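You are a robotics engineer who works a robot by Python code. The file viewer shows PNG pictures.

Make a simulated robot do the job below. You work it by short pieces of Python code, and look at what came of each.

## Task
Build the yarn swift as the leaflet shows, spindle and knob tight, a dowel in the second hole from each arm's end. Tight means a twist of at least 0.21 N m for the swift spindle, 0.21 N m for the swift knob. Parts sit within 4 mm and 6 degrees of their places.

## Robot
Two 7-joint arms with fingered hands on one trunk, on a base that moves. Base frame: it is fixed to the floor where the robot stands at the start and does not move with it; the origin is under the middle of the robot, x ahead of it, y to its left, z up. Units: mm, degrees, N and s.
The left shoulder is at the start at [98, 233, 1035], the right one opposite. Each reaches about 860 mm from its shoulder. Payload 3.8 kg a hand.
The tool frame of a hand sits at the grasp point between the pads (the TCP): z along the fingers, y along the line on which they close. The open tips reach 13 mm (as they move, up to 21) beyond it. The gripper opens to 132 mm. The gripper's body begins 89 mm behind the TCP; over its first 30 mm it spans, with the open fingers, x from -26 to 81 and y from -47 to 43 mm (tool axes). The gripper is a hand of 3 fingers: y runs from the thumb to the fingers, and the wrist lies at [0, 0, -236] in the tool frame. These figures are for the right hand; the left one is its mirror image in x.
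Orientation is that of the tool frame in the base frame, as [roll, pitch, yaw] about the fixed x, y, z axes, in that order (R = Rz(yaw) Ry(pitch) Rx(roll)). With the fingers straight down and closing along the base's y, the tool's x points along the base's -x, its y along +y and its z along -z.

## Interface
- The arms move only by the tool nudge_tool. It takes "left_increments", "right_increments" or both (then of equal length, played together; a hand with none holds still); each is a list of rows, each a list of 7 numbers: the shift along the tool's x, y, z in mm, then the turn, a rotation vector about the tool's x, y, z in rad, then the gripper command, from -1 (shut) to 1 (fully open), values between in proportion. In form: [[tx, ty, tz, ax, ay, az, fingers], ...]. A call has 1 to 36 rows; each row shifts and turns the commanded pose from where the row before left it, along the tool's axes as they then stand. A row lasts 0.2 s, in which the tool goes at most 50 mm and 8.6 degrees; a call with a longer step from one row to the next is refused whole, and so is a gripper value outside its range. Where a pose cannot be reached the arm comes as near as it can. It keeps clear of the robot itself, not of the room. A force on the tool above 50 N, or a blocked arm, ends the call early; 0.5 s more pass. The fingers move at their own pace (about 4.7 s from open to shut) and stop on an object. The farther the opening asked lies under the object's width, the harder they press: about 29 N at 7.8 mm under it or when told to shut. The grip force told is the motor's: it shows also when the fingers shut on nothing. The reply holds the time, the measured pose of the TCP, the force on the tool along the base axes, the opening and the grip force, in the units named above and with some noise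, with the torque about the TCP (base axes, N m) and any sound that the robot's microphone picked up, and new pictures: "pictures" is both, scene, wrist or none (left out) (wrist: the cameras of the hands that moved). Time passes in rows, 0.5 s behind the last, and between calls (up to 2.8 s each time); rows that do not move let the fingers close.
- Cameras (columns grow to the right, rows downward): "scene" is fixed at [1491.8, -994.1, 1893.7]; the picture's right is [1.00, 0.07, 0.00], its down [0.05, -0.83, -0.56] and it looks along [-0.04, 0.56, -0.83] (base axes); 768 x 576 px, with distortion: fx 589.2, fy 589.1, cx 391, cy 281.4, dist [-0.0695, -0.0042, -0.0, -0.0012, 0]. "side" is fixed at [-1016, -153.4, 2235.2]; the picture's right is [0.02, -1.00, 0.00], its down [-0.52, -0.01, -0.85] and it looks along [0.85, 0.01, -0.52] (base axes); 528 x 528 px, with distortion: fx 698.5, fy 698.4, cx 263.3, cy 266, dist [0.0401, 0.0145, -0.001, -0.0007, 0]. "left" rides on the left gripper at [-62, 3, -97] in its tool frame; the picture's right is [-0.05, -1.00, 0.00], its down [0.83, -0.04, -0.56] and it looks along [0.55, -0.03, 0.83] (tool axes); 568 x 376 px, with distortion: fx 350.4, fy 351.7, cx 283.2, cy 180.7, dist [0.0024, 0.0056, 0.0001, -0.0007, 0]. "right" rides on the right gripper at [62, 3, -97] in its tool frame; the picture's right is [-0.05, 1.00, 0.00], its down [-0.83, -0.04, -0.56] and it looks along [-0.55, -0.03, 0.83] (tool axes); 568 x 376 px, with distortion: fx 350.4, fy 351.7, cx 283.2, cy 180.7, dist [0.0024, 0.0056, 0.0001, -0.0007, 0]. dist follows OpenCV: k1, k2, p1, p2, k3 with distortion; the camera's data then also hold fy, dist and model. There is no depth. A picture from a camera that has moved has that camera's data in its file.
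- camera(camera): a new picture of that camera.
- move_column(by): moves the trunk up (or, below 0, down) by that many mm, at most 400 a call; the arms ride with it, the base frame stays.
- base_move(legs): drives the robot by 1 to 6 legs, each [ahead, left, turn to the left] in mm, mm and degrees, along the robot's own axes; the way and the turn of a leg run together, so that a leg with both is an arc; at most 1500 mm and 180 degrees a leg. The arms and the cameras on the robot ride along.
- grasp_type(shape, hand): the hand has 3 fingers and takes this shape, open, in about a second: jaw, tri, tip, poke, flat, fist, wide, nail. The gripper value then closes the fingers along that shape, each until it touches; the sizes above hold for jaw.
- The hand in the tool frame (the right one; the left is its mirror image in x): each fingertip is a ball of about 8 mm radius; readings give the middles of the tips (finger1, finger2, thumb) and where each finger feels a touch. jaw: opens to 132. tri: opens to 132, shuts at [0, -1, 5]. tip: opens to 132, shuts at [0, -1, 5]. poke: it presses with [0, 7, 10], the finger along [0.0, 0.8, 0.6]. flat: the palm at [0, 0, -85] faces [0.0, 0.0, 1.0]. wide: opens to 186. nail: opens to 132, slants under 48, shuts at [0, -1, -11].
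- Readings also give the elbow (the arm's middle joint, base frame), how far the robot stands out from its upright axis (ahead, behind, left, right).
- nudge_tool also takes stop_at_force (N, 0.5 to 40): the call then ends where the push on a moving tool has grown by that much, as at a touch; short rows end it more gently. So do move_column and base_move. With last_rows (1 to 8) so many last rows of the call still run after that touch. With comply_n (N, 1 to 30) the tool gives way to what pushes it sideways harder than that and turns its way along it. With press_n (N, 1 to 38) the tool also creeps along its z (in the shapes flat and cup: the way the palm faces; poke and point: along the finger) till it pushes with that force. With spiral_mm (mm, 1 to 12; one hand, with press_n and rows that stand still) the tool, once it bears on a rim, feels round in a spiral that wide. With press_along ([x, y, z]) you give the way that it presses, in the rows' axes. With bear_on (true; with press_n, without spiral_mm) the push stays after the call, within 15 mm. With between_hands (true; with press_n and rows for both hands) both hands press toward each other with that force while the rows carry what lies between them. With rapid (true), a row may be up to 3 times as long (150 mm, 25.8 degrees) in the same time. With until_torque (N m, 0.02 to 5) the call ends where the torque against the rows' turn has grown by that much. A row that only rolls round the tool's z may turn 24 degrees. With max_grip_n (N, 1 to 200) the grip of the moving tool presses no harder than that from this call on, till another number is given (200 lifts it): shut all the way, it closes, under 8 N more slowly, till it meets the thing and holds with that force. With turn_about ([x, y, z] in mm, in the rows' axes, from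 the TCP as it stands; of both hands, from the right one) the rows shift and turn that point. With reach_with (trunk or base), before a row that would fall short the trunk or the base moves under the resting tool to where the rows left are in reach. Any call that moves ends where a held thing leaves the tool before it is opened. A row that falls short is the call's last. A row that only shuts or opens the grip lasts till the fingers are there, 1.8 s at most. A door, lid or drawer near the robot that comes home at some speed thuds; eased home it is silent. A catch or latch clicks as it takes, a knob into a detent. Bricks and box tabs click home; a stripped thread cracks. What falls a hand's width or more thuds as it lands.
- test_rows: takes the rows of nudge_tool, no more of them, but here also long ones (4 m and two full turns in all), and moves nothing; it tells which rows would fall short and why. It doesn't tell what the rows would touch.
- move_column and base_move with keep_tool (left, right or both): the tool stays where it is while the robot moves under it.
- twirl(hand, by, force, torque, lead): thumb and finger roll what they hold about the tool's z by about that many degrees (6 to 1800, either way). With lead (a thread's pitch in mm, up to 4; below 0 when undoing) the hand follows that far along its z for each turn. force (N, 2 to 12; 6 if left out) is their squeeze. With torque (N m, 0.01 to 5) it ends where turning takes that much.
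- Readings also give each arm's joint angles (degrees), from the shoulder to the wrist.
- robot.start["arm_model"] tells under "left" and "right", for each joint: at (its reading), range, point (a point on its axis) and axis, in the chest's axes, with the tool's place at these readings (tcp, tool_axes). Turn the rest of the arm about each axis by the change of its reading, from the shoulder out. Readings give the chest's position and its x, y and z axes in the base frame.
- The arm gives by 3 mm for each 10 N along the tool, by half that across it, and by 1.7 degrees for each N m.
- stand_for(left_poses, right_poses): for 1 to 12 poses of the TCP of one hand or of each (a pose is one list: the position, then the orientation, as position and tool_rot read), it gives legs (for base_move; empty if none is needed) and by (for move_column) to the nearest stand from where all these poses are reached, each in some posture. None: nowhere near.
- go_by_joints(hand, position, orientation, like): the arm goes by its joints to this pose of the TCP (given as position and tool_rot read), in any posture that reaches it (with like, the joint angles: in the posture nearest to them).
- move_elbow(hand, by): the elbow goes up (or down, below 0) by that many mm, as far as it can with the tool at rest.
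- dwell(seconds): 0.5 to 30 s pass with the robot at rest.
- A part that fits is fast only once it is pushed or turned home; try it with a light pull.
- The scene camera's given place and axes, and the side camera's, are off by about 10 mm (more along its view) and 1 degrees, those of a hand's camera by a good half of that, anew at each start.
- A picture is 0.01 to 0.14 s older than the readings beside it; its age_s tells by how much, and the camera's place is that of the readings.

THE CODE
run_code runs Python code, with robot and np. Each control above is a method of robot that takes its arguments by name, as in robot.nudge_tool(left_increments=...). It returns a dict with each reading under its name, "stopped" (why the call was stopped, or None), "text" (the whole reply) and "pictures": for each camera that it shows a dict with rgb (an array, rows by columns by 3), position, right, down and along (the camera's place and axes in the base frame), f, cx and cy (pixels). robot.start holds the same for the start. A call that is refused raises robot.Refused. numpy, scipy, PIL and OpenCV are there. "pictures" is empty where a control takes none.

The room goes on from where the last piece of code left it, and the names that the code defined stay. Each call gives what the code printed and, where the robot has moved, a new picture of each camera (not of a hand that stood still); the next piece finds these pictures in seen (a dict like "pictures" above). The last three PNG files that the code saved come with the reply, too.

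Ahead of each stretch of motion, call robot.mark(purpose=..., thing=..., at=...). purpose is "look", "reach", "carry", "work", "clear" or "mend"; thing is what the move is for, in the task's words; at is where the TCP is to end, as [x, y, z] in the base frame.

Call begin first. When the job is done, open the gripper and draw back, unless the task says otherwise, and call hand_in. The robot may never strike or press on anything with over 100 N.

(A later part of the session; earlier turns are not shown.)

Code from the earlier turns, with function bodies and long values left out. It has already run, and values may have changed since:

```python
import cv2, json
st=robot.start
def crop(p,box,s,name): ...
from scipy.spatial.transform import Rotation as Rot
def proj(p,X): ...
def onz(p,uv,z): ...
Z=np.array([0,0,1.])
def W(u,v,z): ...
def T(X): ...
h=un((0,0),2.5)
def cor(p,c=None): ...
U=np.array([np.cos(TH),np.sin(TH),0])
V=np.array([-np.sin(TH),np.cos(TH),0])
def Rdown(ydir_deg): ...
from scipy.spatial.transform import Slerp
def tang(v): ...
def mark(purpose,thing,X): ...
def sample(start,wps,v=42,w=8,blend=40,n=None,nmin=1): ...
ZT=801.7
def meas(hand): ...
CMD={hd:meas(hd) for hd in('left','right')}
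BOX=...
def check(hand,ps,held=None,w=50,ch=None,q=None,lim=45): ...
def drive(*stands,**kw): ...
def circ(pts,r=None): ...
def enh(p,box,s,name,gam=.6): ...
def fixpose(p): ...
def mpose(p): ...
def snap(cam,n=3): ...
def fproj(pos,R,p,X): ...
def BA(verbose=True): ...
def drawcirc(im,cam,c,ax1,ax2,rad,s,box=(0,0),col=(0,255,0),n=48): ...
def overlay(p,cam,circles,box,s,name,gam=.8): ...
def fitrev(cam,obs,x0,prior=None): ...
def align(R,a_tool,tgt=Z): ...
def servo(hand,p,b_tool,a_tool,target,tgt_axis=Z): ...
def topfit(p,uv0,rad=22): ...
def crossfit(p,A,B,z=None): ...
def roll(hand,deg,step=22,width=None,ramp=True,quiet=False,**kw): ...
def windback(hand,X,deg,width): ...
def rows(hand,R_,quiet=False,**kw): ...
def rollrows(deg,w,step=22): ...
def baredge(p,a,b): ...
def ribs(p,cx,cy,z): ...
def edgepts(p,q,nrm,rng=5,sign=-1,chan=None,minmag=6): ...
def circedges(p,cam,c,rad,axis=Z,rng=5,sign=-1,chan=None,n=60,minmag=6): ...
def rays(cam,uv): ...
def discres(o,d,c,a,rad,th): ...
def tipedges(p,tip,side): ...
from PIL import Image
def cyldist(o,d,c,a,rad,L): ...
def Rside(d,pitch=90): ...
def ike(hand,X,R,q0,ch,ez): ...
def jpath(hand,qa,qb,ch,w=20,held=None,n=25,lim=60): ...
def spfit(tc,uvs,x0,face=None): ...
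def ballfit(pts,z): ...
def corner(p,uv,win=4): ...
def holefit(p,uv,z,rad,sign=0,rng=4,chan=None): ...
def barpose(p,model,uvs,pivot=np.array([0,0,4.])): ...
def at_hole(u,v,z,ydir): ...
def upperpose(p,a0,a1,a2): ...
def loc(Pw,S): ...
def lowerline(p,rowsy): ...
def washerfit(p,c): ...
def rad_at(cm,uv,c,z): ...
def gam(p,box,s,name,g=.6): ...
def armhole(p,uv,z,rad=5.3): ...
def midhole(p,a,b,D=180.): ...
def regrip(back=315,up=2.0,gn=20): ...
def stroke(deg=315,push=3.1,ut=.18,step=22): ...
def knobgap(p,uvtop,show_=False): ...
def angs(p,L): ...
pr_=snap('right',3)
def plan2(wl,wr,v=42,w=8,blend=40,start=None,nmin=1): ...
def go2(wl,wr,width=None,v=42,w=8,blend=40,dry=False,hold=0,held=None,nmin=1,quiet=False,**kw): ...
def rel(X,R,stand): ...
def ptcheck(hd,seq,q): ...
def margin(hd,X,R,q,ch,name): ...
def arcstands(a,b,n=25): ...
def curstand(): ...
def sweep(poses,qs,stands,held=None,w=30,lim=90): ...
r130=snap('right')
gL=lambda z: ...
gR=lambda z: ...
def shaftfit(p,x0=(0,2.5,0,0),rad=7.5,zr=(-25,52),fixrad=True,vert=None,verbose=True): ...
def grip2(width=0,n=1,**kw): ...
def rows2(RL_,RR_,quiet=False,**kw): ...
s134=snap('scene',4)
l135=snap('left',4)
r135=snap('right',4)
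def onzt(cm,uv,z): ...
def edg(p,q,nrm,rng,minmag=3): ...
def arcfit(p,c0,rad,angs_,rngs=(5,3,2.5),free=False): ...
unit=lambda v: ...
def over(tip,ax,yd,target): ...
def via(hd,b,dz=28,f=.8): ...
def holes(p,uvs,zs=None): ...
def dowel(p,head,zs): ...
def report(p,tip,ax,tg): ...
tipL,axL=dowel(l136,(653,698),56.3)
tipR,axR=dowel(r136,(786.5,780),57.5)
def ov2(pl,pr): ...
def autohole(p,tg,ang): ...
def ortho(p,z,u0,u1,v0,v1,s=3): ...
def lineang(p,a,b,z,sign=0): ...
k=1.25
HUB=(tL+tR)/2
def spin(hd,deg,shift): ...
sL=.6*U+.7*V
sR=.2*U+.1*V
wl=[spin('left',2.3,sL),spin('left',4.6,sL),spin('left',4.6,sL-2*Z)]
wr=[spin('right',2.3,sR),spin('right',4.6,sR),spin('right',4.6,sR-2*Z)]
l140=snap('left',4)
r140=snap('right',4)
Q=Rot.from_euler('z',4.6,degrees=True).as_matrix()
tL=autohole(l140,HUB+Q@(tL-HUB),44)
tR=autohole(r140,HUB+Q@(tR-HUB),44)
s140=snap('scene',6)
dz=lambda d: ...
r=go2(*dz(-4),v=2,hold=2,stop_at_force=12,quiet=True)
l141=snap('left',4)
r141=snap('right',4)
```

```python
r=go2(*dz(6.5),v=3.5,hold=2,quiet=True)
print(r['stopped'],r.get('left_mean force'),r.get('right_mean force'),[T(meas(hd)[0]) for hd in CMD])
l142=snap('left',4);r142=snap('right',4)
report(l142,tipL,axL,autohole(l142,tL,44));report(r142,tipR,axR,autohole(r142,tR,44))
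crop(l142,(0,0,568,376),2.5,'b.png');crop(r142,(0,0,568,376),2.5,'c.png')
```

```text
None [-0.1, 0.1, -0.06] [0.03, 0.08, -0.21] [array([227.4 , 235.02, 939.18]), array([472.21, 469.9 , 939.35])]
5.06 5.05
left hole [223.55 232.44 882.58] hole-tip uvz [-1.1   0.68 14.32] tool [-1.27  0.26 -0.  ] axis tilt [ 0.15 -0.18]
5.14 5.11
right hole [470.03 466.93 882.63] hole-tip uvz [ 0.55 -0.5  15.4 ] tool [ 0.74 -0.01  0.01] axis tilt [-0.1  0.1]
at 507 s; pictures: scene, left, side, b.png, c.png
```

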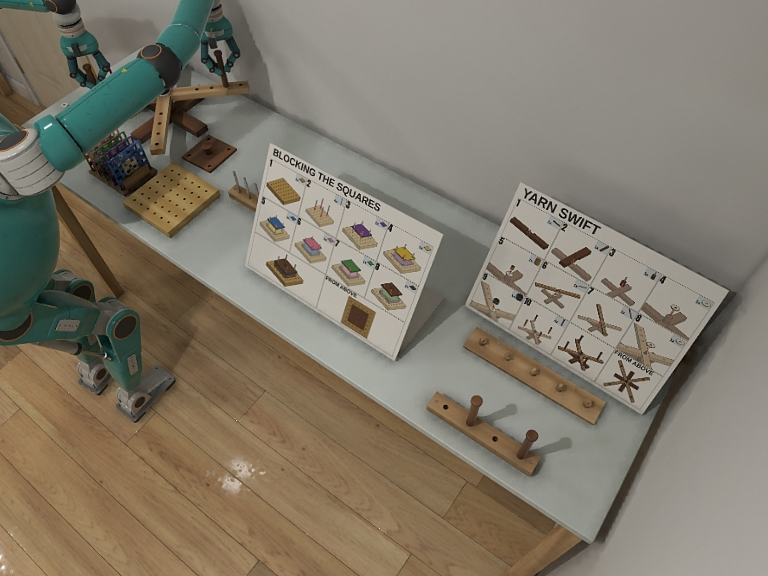

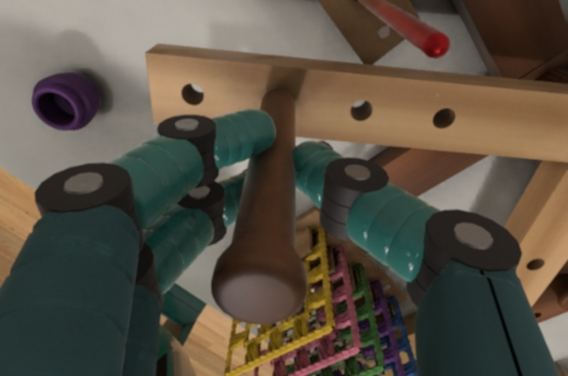

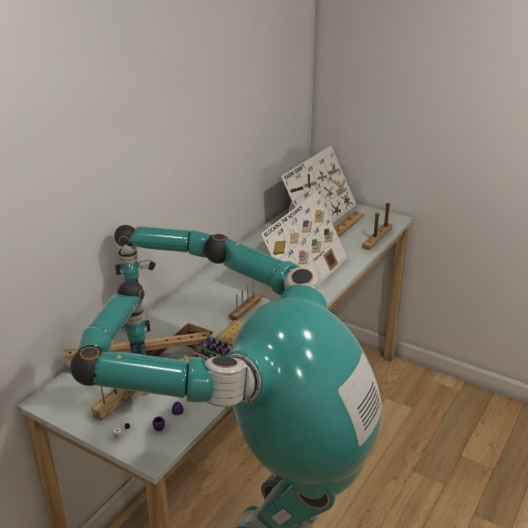

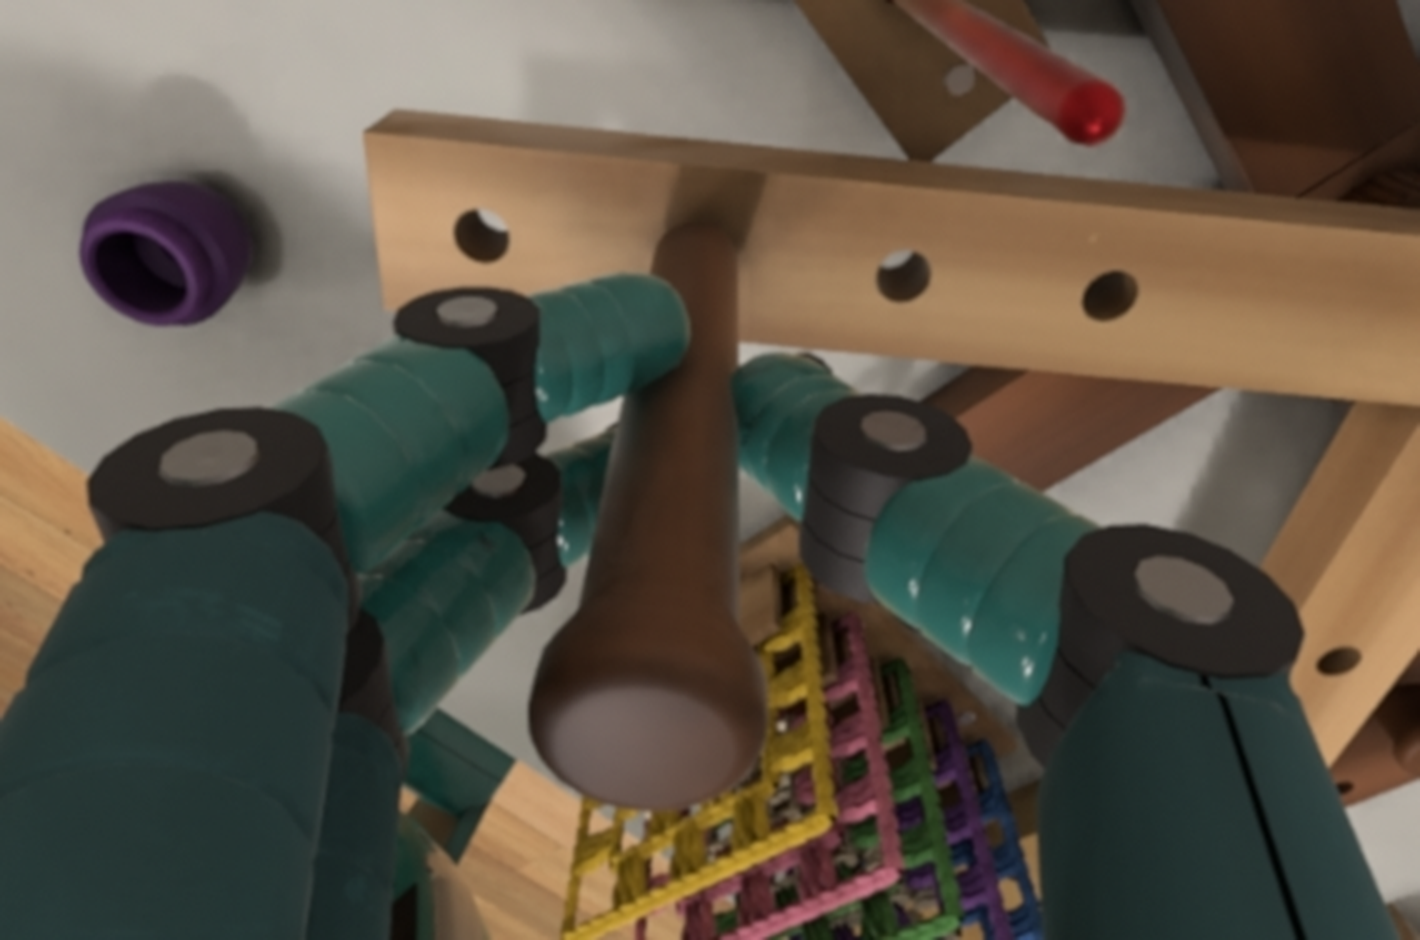

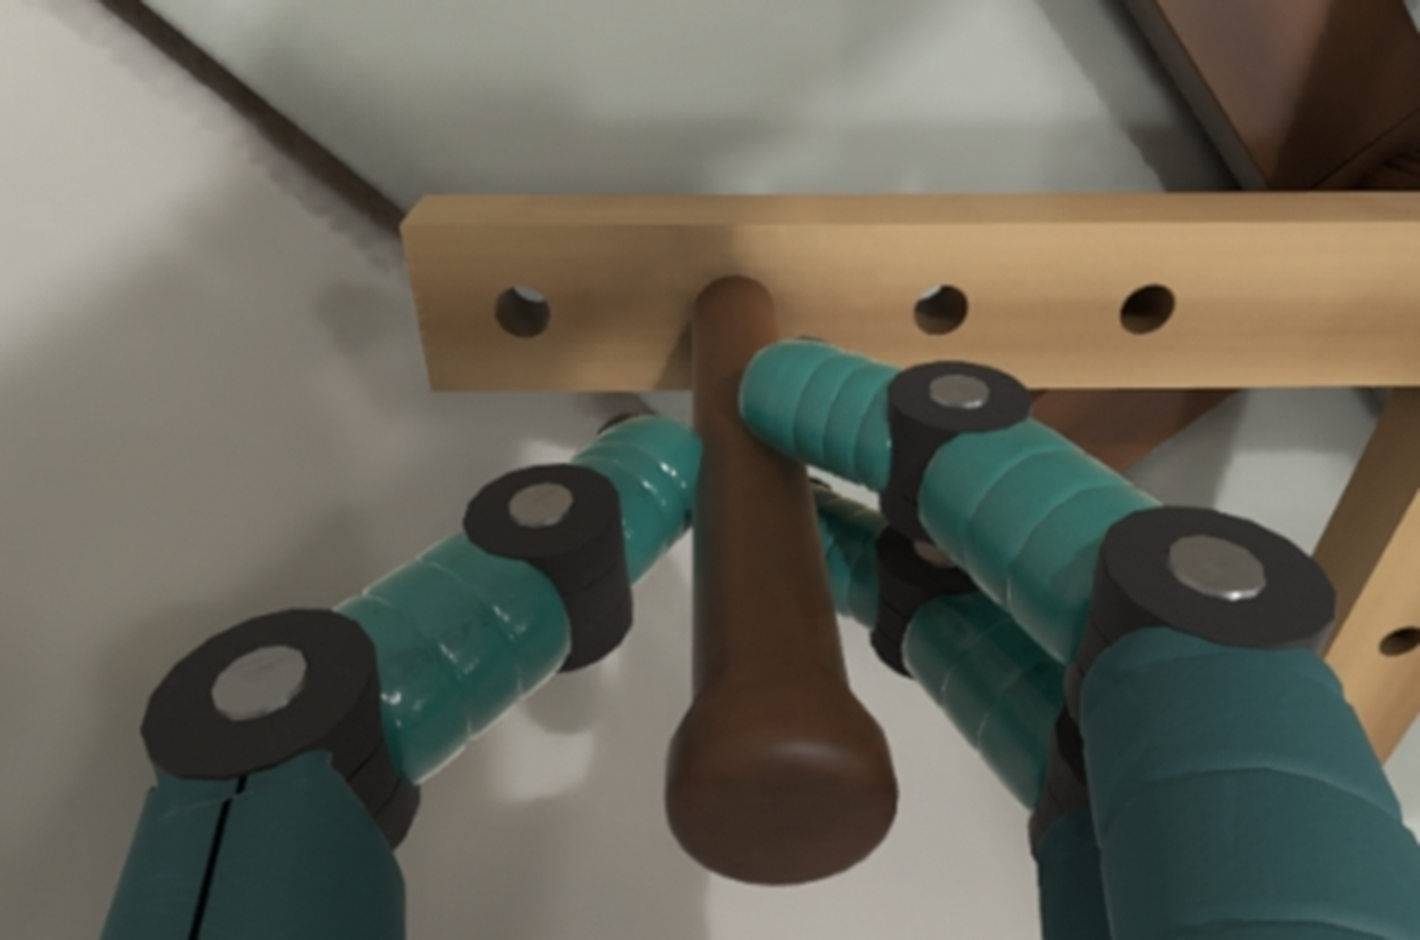

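```python
C0={hd:CMD[hd] for hd in CMD}
r=go2(*dz(-17),v=4,hold=2,stop_at_force=32,quiet=True)
print(r['stopped'],r.get('left_mean force'),r.get('right_mean force'),r['left_wrist_force'],r['right_wrist_force'],[k for k in r if k not in st],[T(meas(hd)[0]) for hd in CMD])
l143=snap('left',4);r143=snap('right',4)
report(l143,tipL,axL,autohole(l143,tL,44));report(r143,tipR,axR,autohole(r143,tR,44))
crop(l143,(0,0,568,376),2.5,'b.png');crop(r143,(0,0,568,376),2.5,'c.png')
```

```text
None [-0.42, 0.04, 20.05] [1.57, 0.21, 19.79] [-1.3, 0.5, 19.7] [1.1, 0.6, 19.6] ['left_mean force', 'left_touch', 'right_mean force', 'right_touch', "left joints allow a turn about the tool's z of", "right joints allow a turn about the tool's z of"] [array([227.57, 234.99, 932.89]), array([471.81, 470.39, 933.41])]
5.11 5.09
left hole [223.44 232.24 883.47] hole-tip uvz [-1.49  0.14 21.52] tool [-1.17  0.92  0.01] axis tilt [ 0.06 -0.47]
5.15 5.13
right hole [470.13 468.32 882.86] hole-tip uvz [ 1.55 -0.25 21.56] tool [ 1.29 -0.88 -0.03] axis tilt [ 0.3  -0.41]
at 509 s; pictures: scene, right, left, side, b.png, c.png
```

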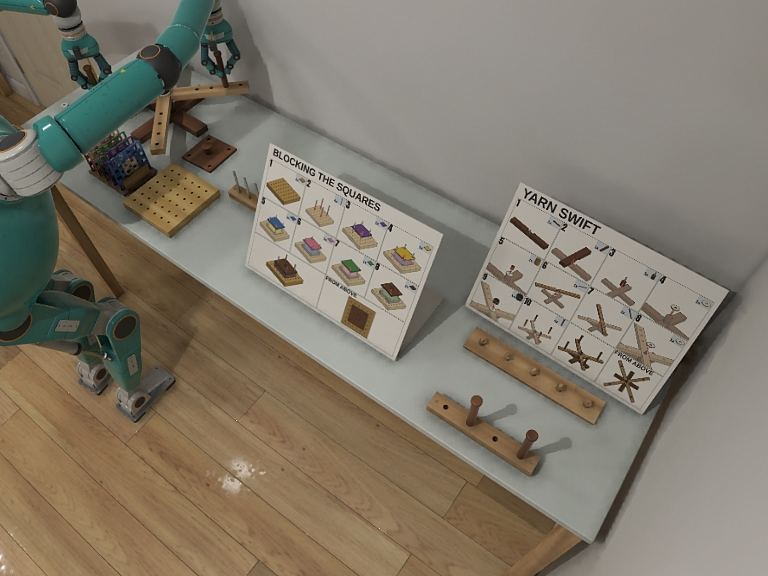

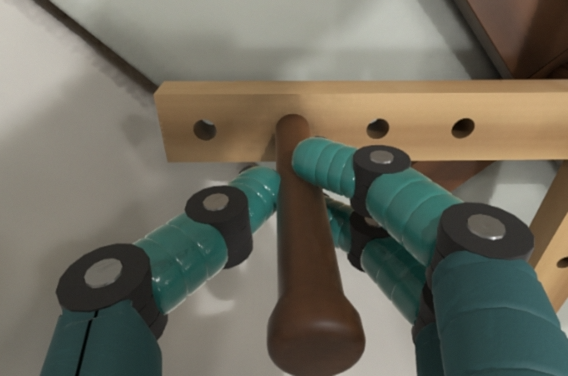

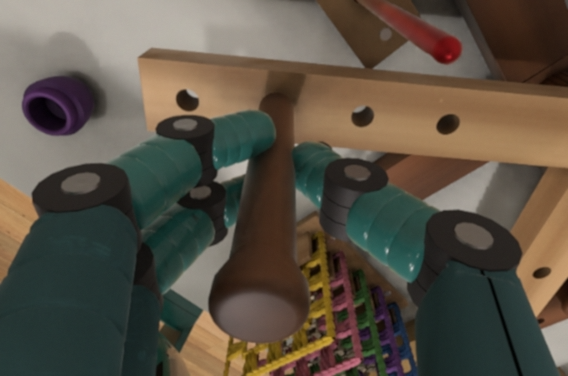

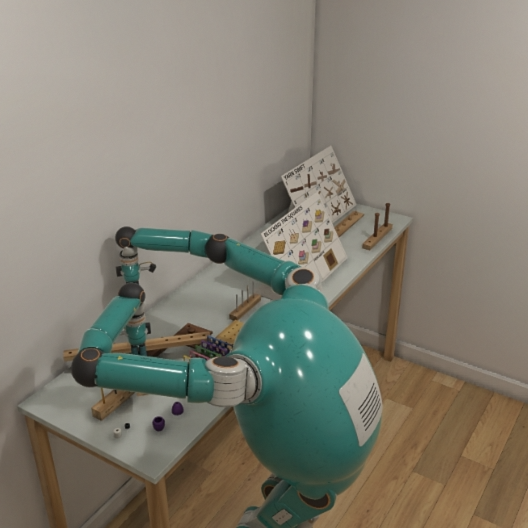

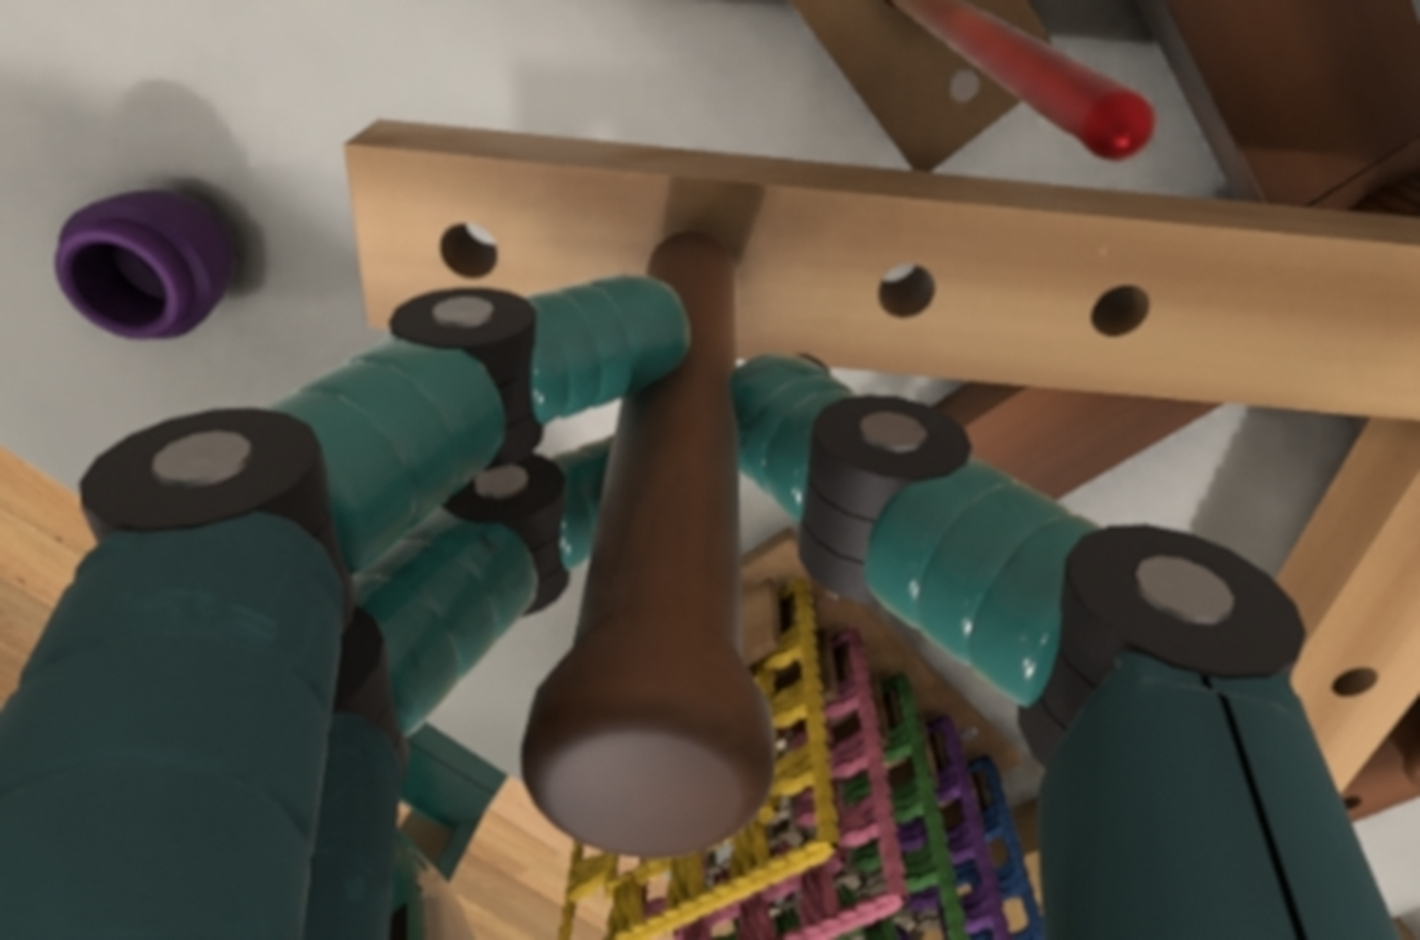

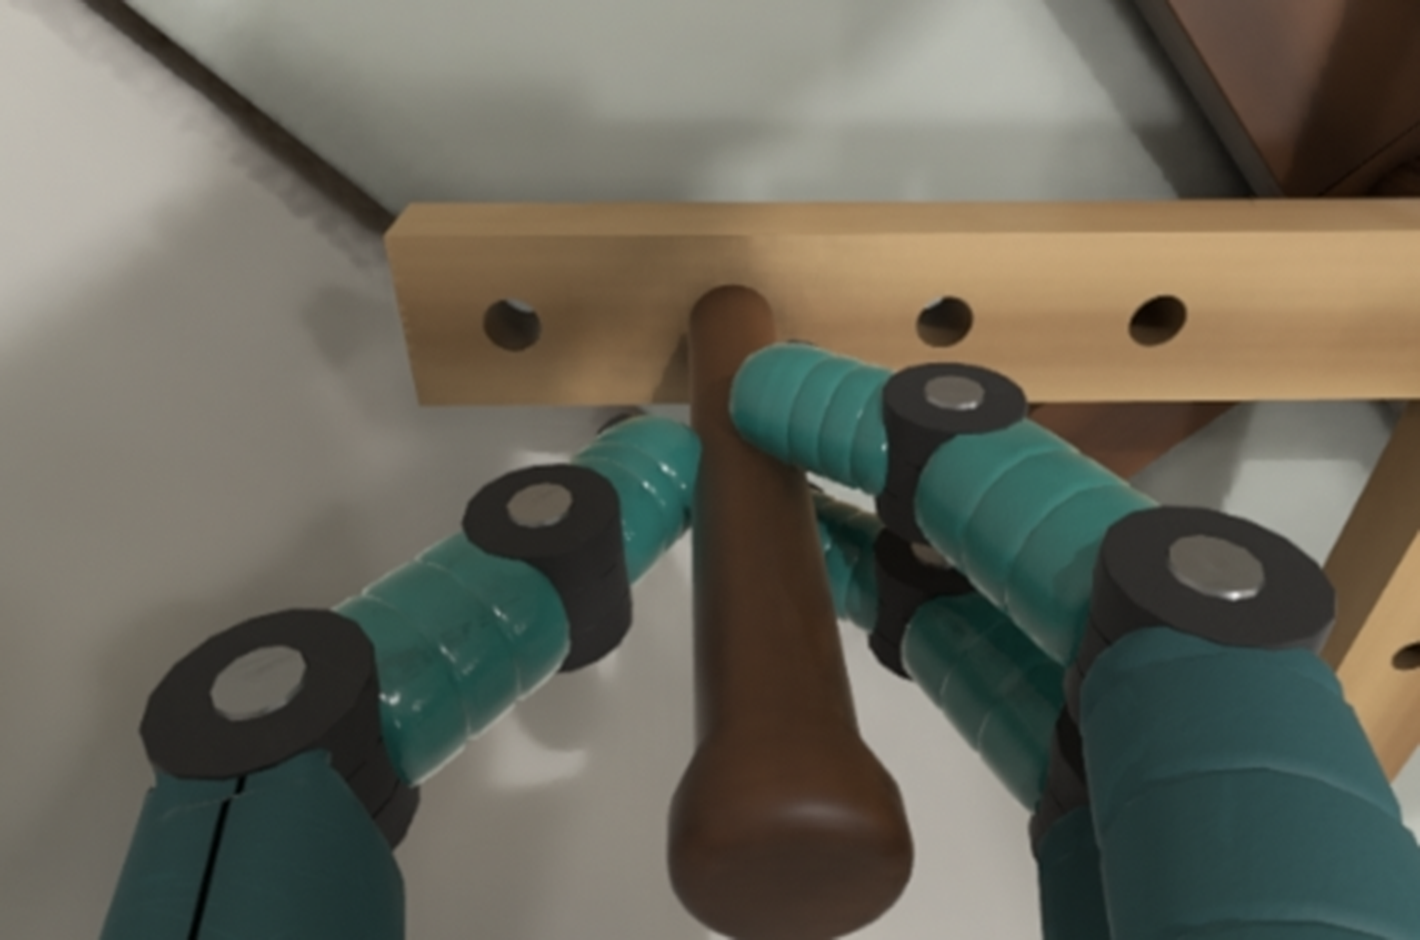

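```python
r=go2(*dz(14),v=5,hold=2,quiet=True)
print(r['stopped'],r.get('left_mean force'),r.get('right_mean force'),[T(meas(hd)[0]) for hd in CMD])
l144=snap('left',4);r144=snap('right',4)
tL=autohole(l144,tL,44);tR=autohole(r144,tR,44)
report(l144,tipL,axL,tL);report(r144,tipR,axR,tR);print(tang(tR-tL),T((tL+tR)/2))
crop(l144,(0,0,568,376),2.5,'b.png');crop(r144,(0,0,568,376),2.5,'c.png')
```

```text
None [-0.1, 0.26, -0.15] [-0.1, 0.01, 0.02] [array([225.89, 235.31, 936.24]), array([472.41, 470.36, 935.87])]
5.09 5.09
5.13 5.15
left hole [222.45 232.02 883.12] hole-tip uvz [-0.62 -0.03 17.8 ] tool [-0.43  0.45  0.01] axis tilt [ 0.2  -0.17]
right hole [470.85 467.14 882.79] hole-tip uvz [ 1.12 -0.75 19.04] tool [ 1.33 -0.22  0.01] axis tilt [-0.14  0.1 ]
43.427635664490694 [346.65 349.58 882.95]
at 511 s; pictures: scene, left, side, b.png, c.png
```

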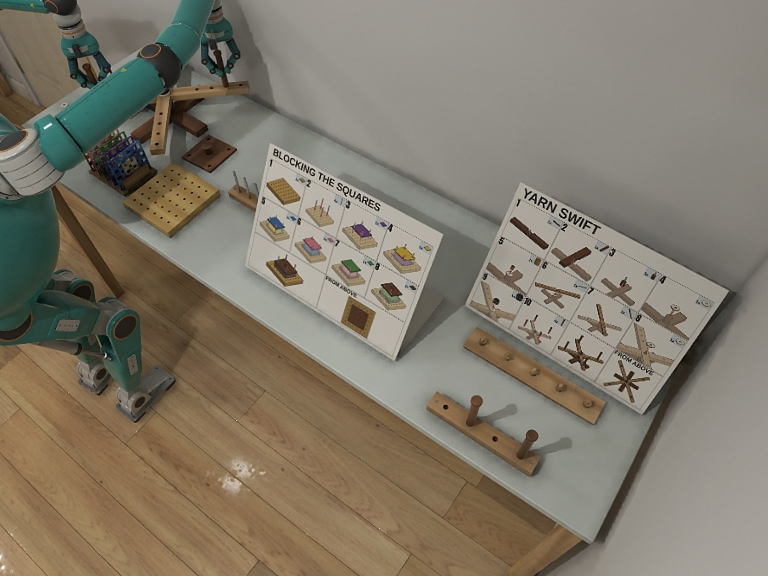

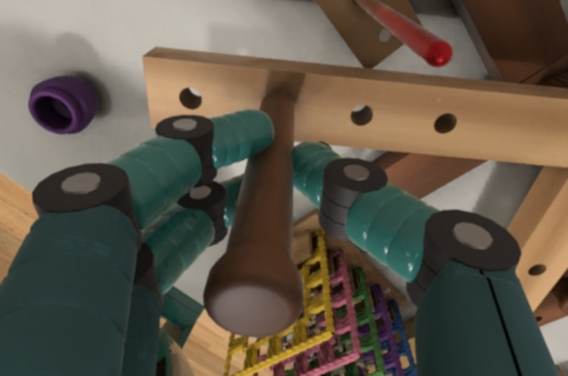

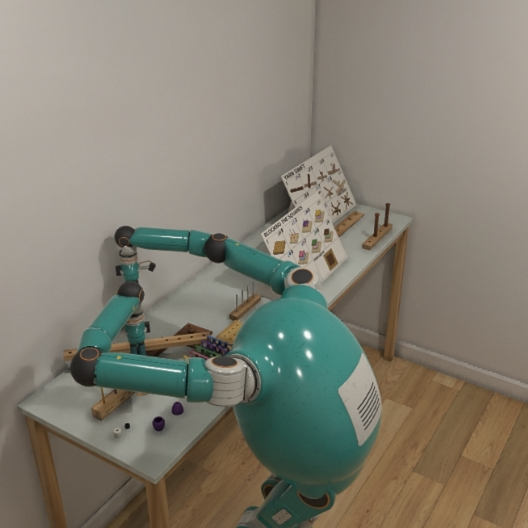

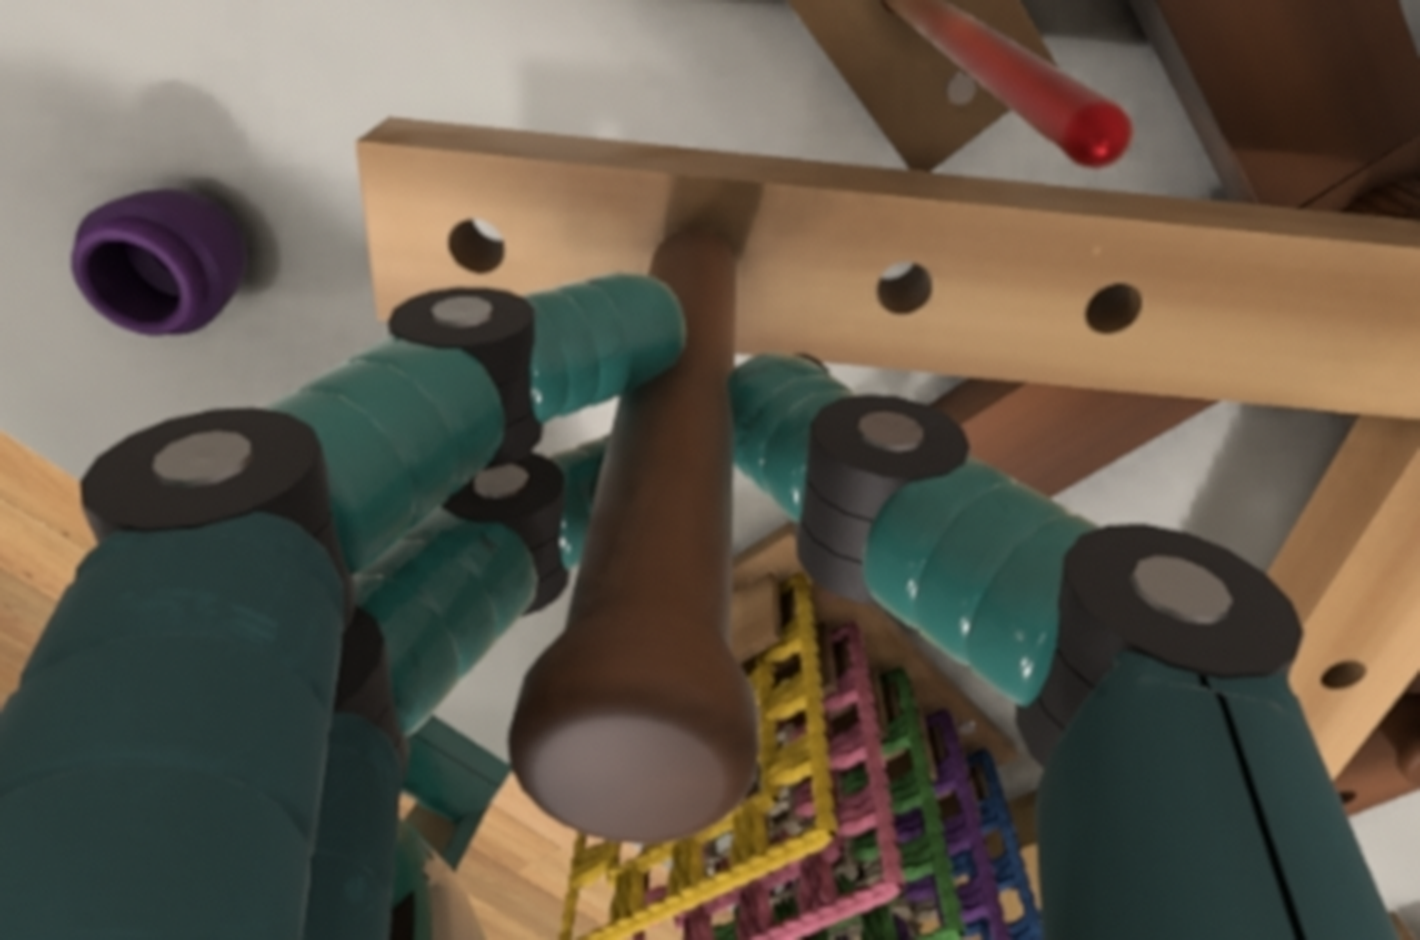

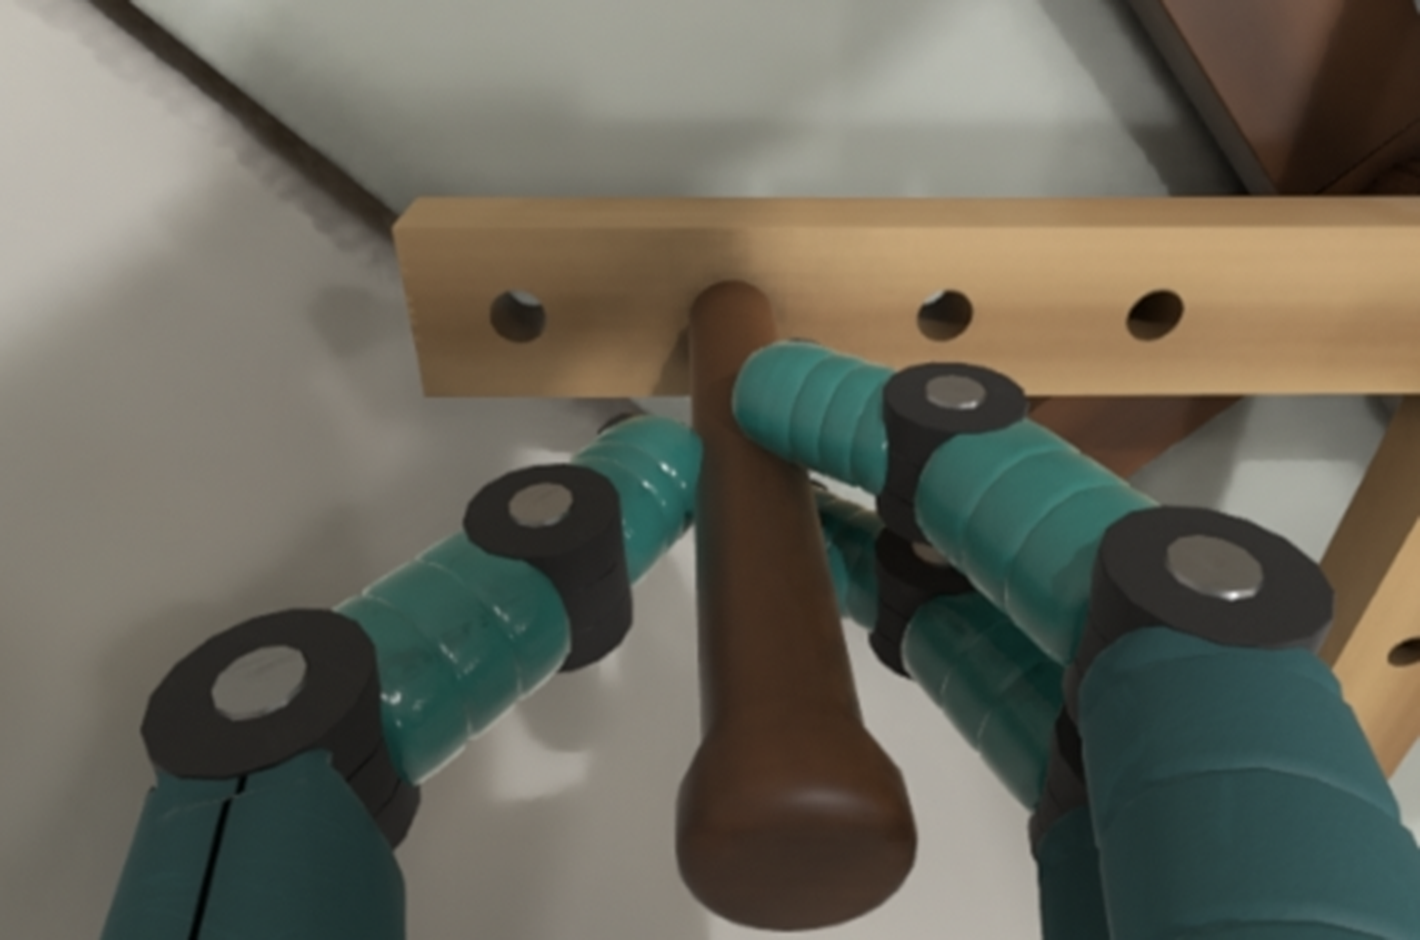

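```python
mark('clear','dowels',CMD['right'][0]+85*Z)
r=rows2([[0,0,1.8,0,0,0,0],[0,0,0,0,0,0,38]],[[0,0,1.2,0,0,0,0],[0,0,0,0,0,0,38]])
l145=snap('left',4);r145=snap('right',4)
crop(l145,(0,0,568,376),2.5,'b.png');crop(r145,(0,0,568,376),2.5,'c.png')
for nm,t_ in (('dNL',tL),('dFR',tR)):
    c=T(t_);BOX[nm]=(c[0]-10,c[0]+10,c[1]-10,c[1]+10,60,188)
RACK2=(1170,-305,55)
aL=rel(W(1508.6,54,985),Rdown(265),RACK2);aR=rel(W(1618.6,54.3,985),Rdown(255),RACK2)
print(T(aL[0]),tang(aL[1][:,1]),T(aR[0]),tang(aR[1][:,1]))
def upover(hd,a,rise=92):
    X,R=CMD[hd];P=X+rise*Z;m=P+.45*(a[0]-P);m[2]=P[2]-3
    return [(P,R,18),(m,Slerp([0,1],Rot.from_matrix(np.array([R,a[1]])))(.45).as_matrix()),a]
wl=upover('left',aL);wr=upover('right',aR)
go2(wl,wr,dry=True,v=30)
qs={hd:check(hd,sample(wp[0],wp[1:],15,3),w=38) for hd,wp in (('left',wl),('right',wr))}
sweep({'left':aL,'right':aR},qs,[(400,-305,55),RACK2])
```

```text
t 513.0 stopped: None
  left T [225.79 236.47 933.6 ] cam [225.26 235.07 934.88] ydir -133.5 tilt 1.3 F [-0.29  0.29 -0.2 ] Q [-0.0, 0.02, 0.0] w 38.1 gf 0.0 
     q [109.4, 55.3, -69.8, 108.7, -81.7, 93.5, 29.9] elbow [ -48.77  127.06 1152.2 ] tips [[-12.4, 26.8, 5.5], [11.4, 27.2, 6.5], [-0.2, -27.1, 4.5]]
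  right T [472.05 470.95 934.3 ] cam [469.91 470.23 935.26] ydir -133.3 tilt 1.8 F [ 0.91 -0.15 -0.1 ] Q [-0.01, 0.02, 0.04] w 37.8 gf 0.0 
     q [113.4, 38.7, -74.3, 41.2, 94.5, -95.5, -104.5] elbow [ 606.55  209.19 1145.5 ] tips [[12.1, 26.6, 5.2], [-11.9, 26.9, 5.5], [-0.2, -27.5, 3.0]]
  base [ 358.25 -206.74] phi 94.8 chest [ 352.86 -176.7  1106.7 ] [-405.0, 76.0]
   {"left joints allow a turn about the tool's z of": [200.0, -140.0], "right joints allow a turn about the tool's z of": [270.0, -60.0]}
[388.49 285.83 985.  ] -55.187827089589234 [472.79 356.49 985.  ] -65.18782708958922
ikerr 0.3 q [126.  28. -77.  76. -76.  93. 106.] elbow [ 116.48  163.29 1200.67] [((4, 3), ('hand', 'dNL')), ((30, 0), ('hand', 'needles'))]
ikerr 0.3 q [ 112.   58.  -68.   87.   98.  -99. -145.] elbow [ 709.99  181.71 1169.83] [((6, 0), ('hand', 'dFR')), ((24, 0), ('hand', 'wall')), ((30, 5), ('arm', 'wall'))]
15 min tcp gap 110.0 every row is in reach
ikerr 0.3 q [126.  28. -77.  76. -76.  93. 106.] elbow [ 116.48  163.3  1200.65] [((23, 3), ('hand', 'dNL'))]
ikerr 0.2 q [ 112.   58.  -68.   87.   98.  -99. -145.] elbow [ 709.99  181.71 1169.86] [((20, 9), ('hand', 'dFR')), ((26, 0), ('hand', 'wall')), ((32, 0), ('arm', 'wall'))]
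left e 0.0 [((43, 49), ('hand', 'dowels')), ((75, 0), ('hand', 'hub')), ((78, 40), ('hand', 'leafB')), ((81, 7), ('hand', 'squares'))]
right e 0.0 [((43, 49), ('hand', 'dowels')), ((59, 0), ('hand', 'dFR')), ((73, 22), ('hand', 'leafB')), ((74, 49), ('arm', 'wallR')), ((77, 14), ('hand', 'rods'))]
base v max -207
at 513 s; pictures: scene, right, left, side, b.png, c.png
```

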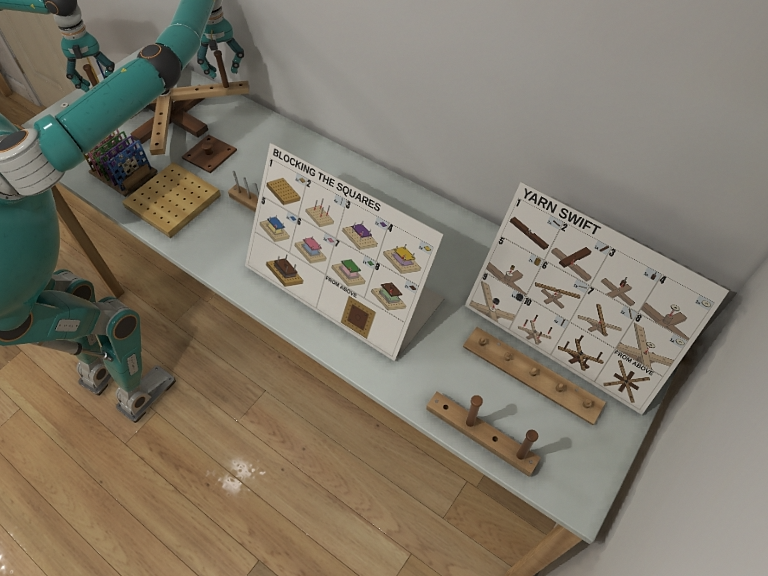

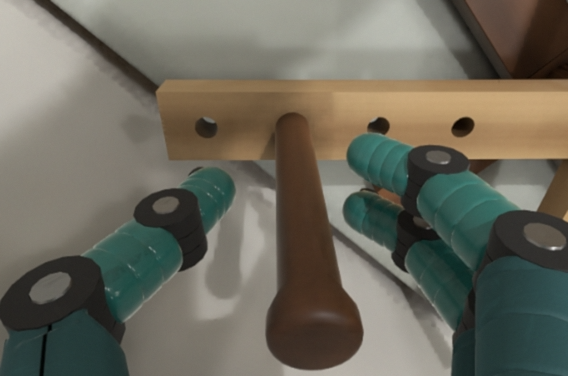

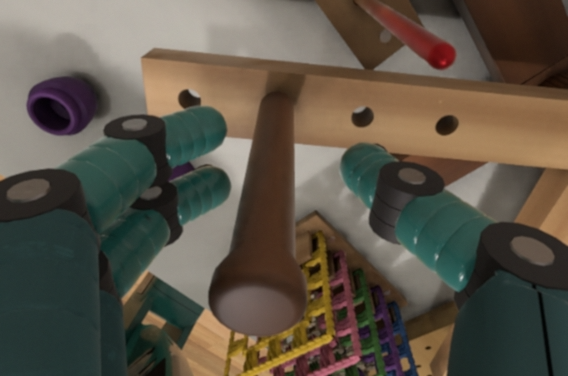

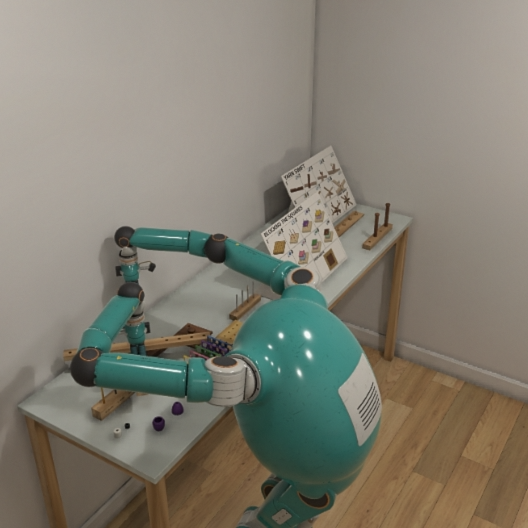

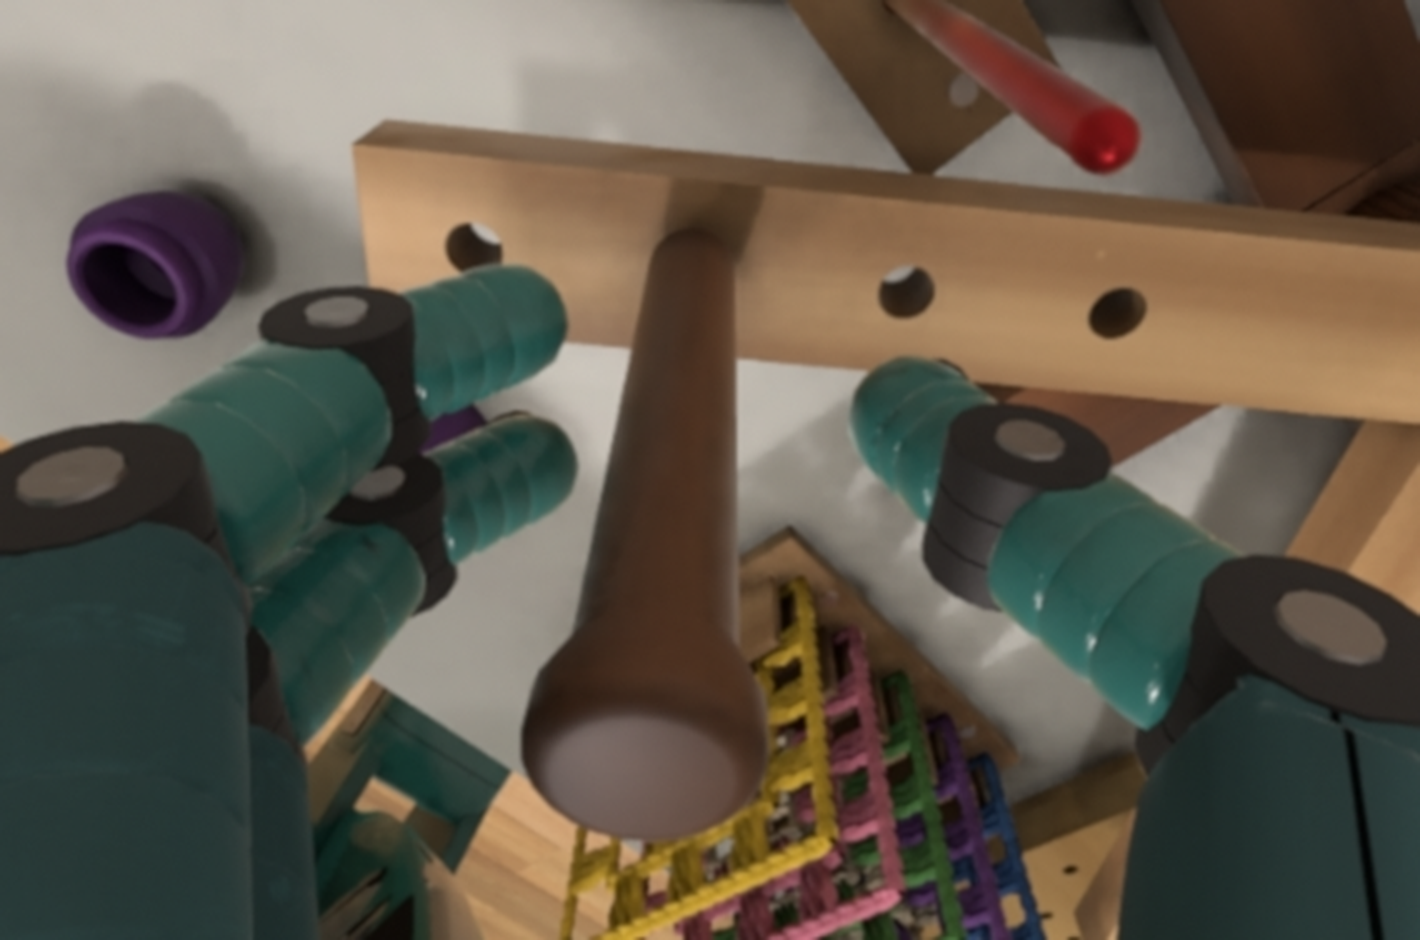

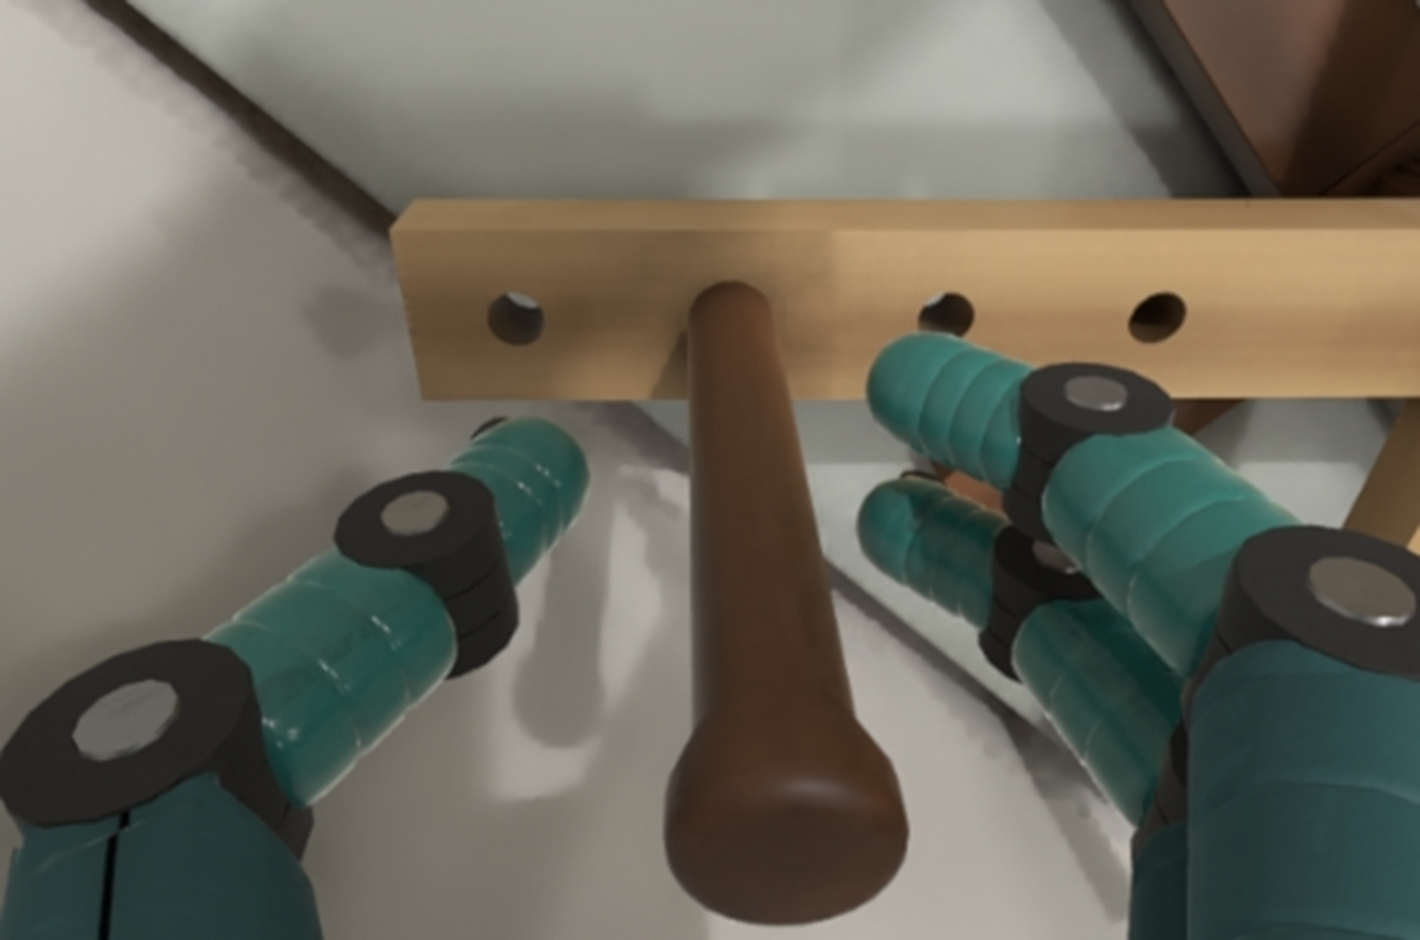

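```python
wl=upover('left',aL,98);wr=upover('right',aR,98)
PS=plan2(wl,wr,v=24)
for hd in PS: print([T(p[0]).round().tolist() for p in PS[hd][:9]])
mark('clear','dowels',aR[0])
r=go2(wl,wr,v=24)
l146=snap('left',3);r146=snap('right',3)
if not r['stopped']:
    mark('reach','dowels',W(1618,54,880))
    r=drive((400,-305,55),RACK2)
    l147=snap('left',4);r147=snap('right',4);s147=snap('scene',6)
    crop(l147,(0,0,568,376),2.5,'a.png');crop(r147,(0,0,568,376),2.5,'b.png');crop(s147,(60,20,280,190),5,'c.png')
```

```text
[[228.0, 236.0, 943.0], [228.0, 236.0, 961.0], [228.0, 236.0, 984.0], [228.0, 236.0, 1007.0], [233.0, 237.0, 1028.0], [244.0, 241.0, 1032.0], [260.0, 246.0, 1031.0], [276.0, 251.0, 1030.0], [291.0, 255.0, 1028.0]]
[[473.0, 471.0, 943.0], [473.0, 471.0, 959.0], [473.0, 471.0, 980.0], [473.0, 471.0, 1001.0], [473.0, 470.0, 1022.0], [473.0, 462.0, 1031.0], [473.0, 452.0, 1032.0], [473.0, 440.0, 1031.0], [473.0, 428.0, 1028.0]]
t 516.6 stopped: None
  left T [389.22 286.16 983.5 ] cam [388.64 285.85 984.09] ydir -55.1 tilt 0.2 F [ 0.09  0.05 -0.9 ] Q [0.01, -0.02, -0.03] w 38.1 gf 0.1 
     q [126.1, 28.1, -77.4, 76.3, -75.8, 92.6, 106.2] elbow [ 117.04  163.71 1200.4 ] tips [[-12.4, 26.8, 5.5], [11.4, 27.2, 6.5], [-0.2, -27.1, 4.5]]
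  right T [473.81 356.95 984.3 ] cam [473.77 356.41 984.67] ydir -65.3 tilt 0.2 F [-0.19 -0.46 -0.6 ] Q [-0.01, -0.03, 0.02] w 37.8 gf 0.0 
     q [112.0, 58.2, -68.3, 86.9, 98.2, -98.8, -145.1] elbow [ 708.09  182.99 1167.9 ] tips [[12.1, 26.6, 5.2], [-11.9, 26.9, 5.5], [-0.2, -27.5, 3.0]]
  base [ 358.25 -206.74] phi 94.8 chest [ 352.94 -176.65 1106.7 ] [-405.0, 76.0]
   {"left joints allow a turn about the tool's z of": [280.0, -70.0], "right joints allow a turn about the tool's z of": [320.0, -20.0]}
    left target [388.49 285.83 985.  ] meas [388.93 286.01 983.79]
    right target [472.79 356.49 985.  ] meas [473.79 356.68 984.48]
t 524.5 stopped: None
  left T [1503.76   66.46  984.9 ] cam [1504.     63.95  985.32] ydir -95.0 tilt 0.1 F [0.34 0.21 0.  ] Q [-0.02, -0.03, 0.02] w 38.1 gf 0.0 
     q [126.1, 28.2, -77.4, 76.5, -75.8, 92.6, 106.1] elbow [1217.79  143.94 1201.3 ] tips [[-12.4, 26.8, 5.5], [11.4, 27.2, 6.5], [-0.2, -27.1, 4.5]]
  right T [1613.25   65.03  984.1 ] cam [1613.23   65.54  983.94] ydir -105.3 tilt 0.2 F [-0.09 -0.05 -0.1 ] Q [-0.03, -0.03, -0.01] w 37.8 gf 0.0 
     q [112.0, 58.2, -68.3, 86.9, 98.2, -98.9, -145.0] elbow [1683.64 -222.68 1171.2 ] tips [[12.1, 26.6, 5.2], [-11.9, 26.9, 5.5], [-0.2, -27.5, 3.0]]
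  base [1160.43 -296.32] phi 54.7 chest [1179.87 -268.35 1106.3 ] [-406.0, 76.0]
at 524 s; pictures: scene, right, left, side, a.png, b.png, c.png
```

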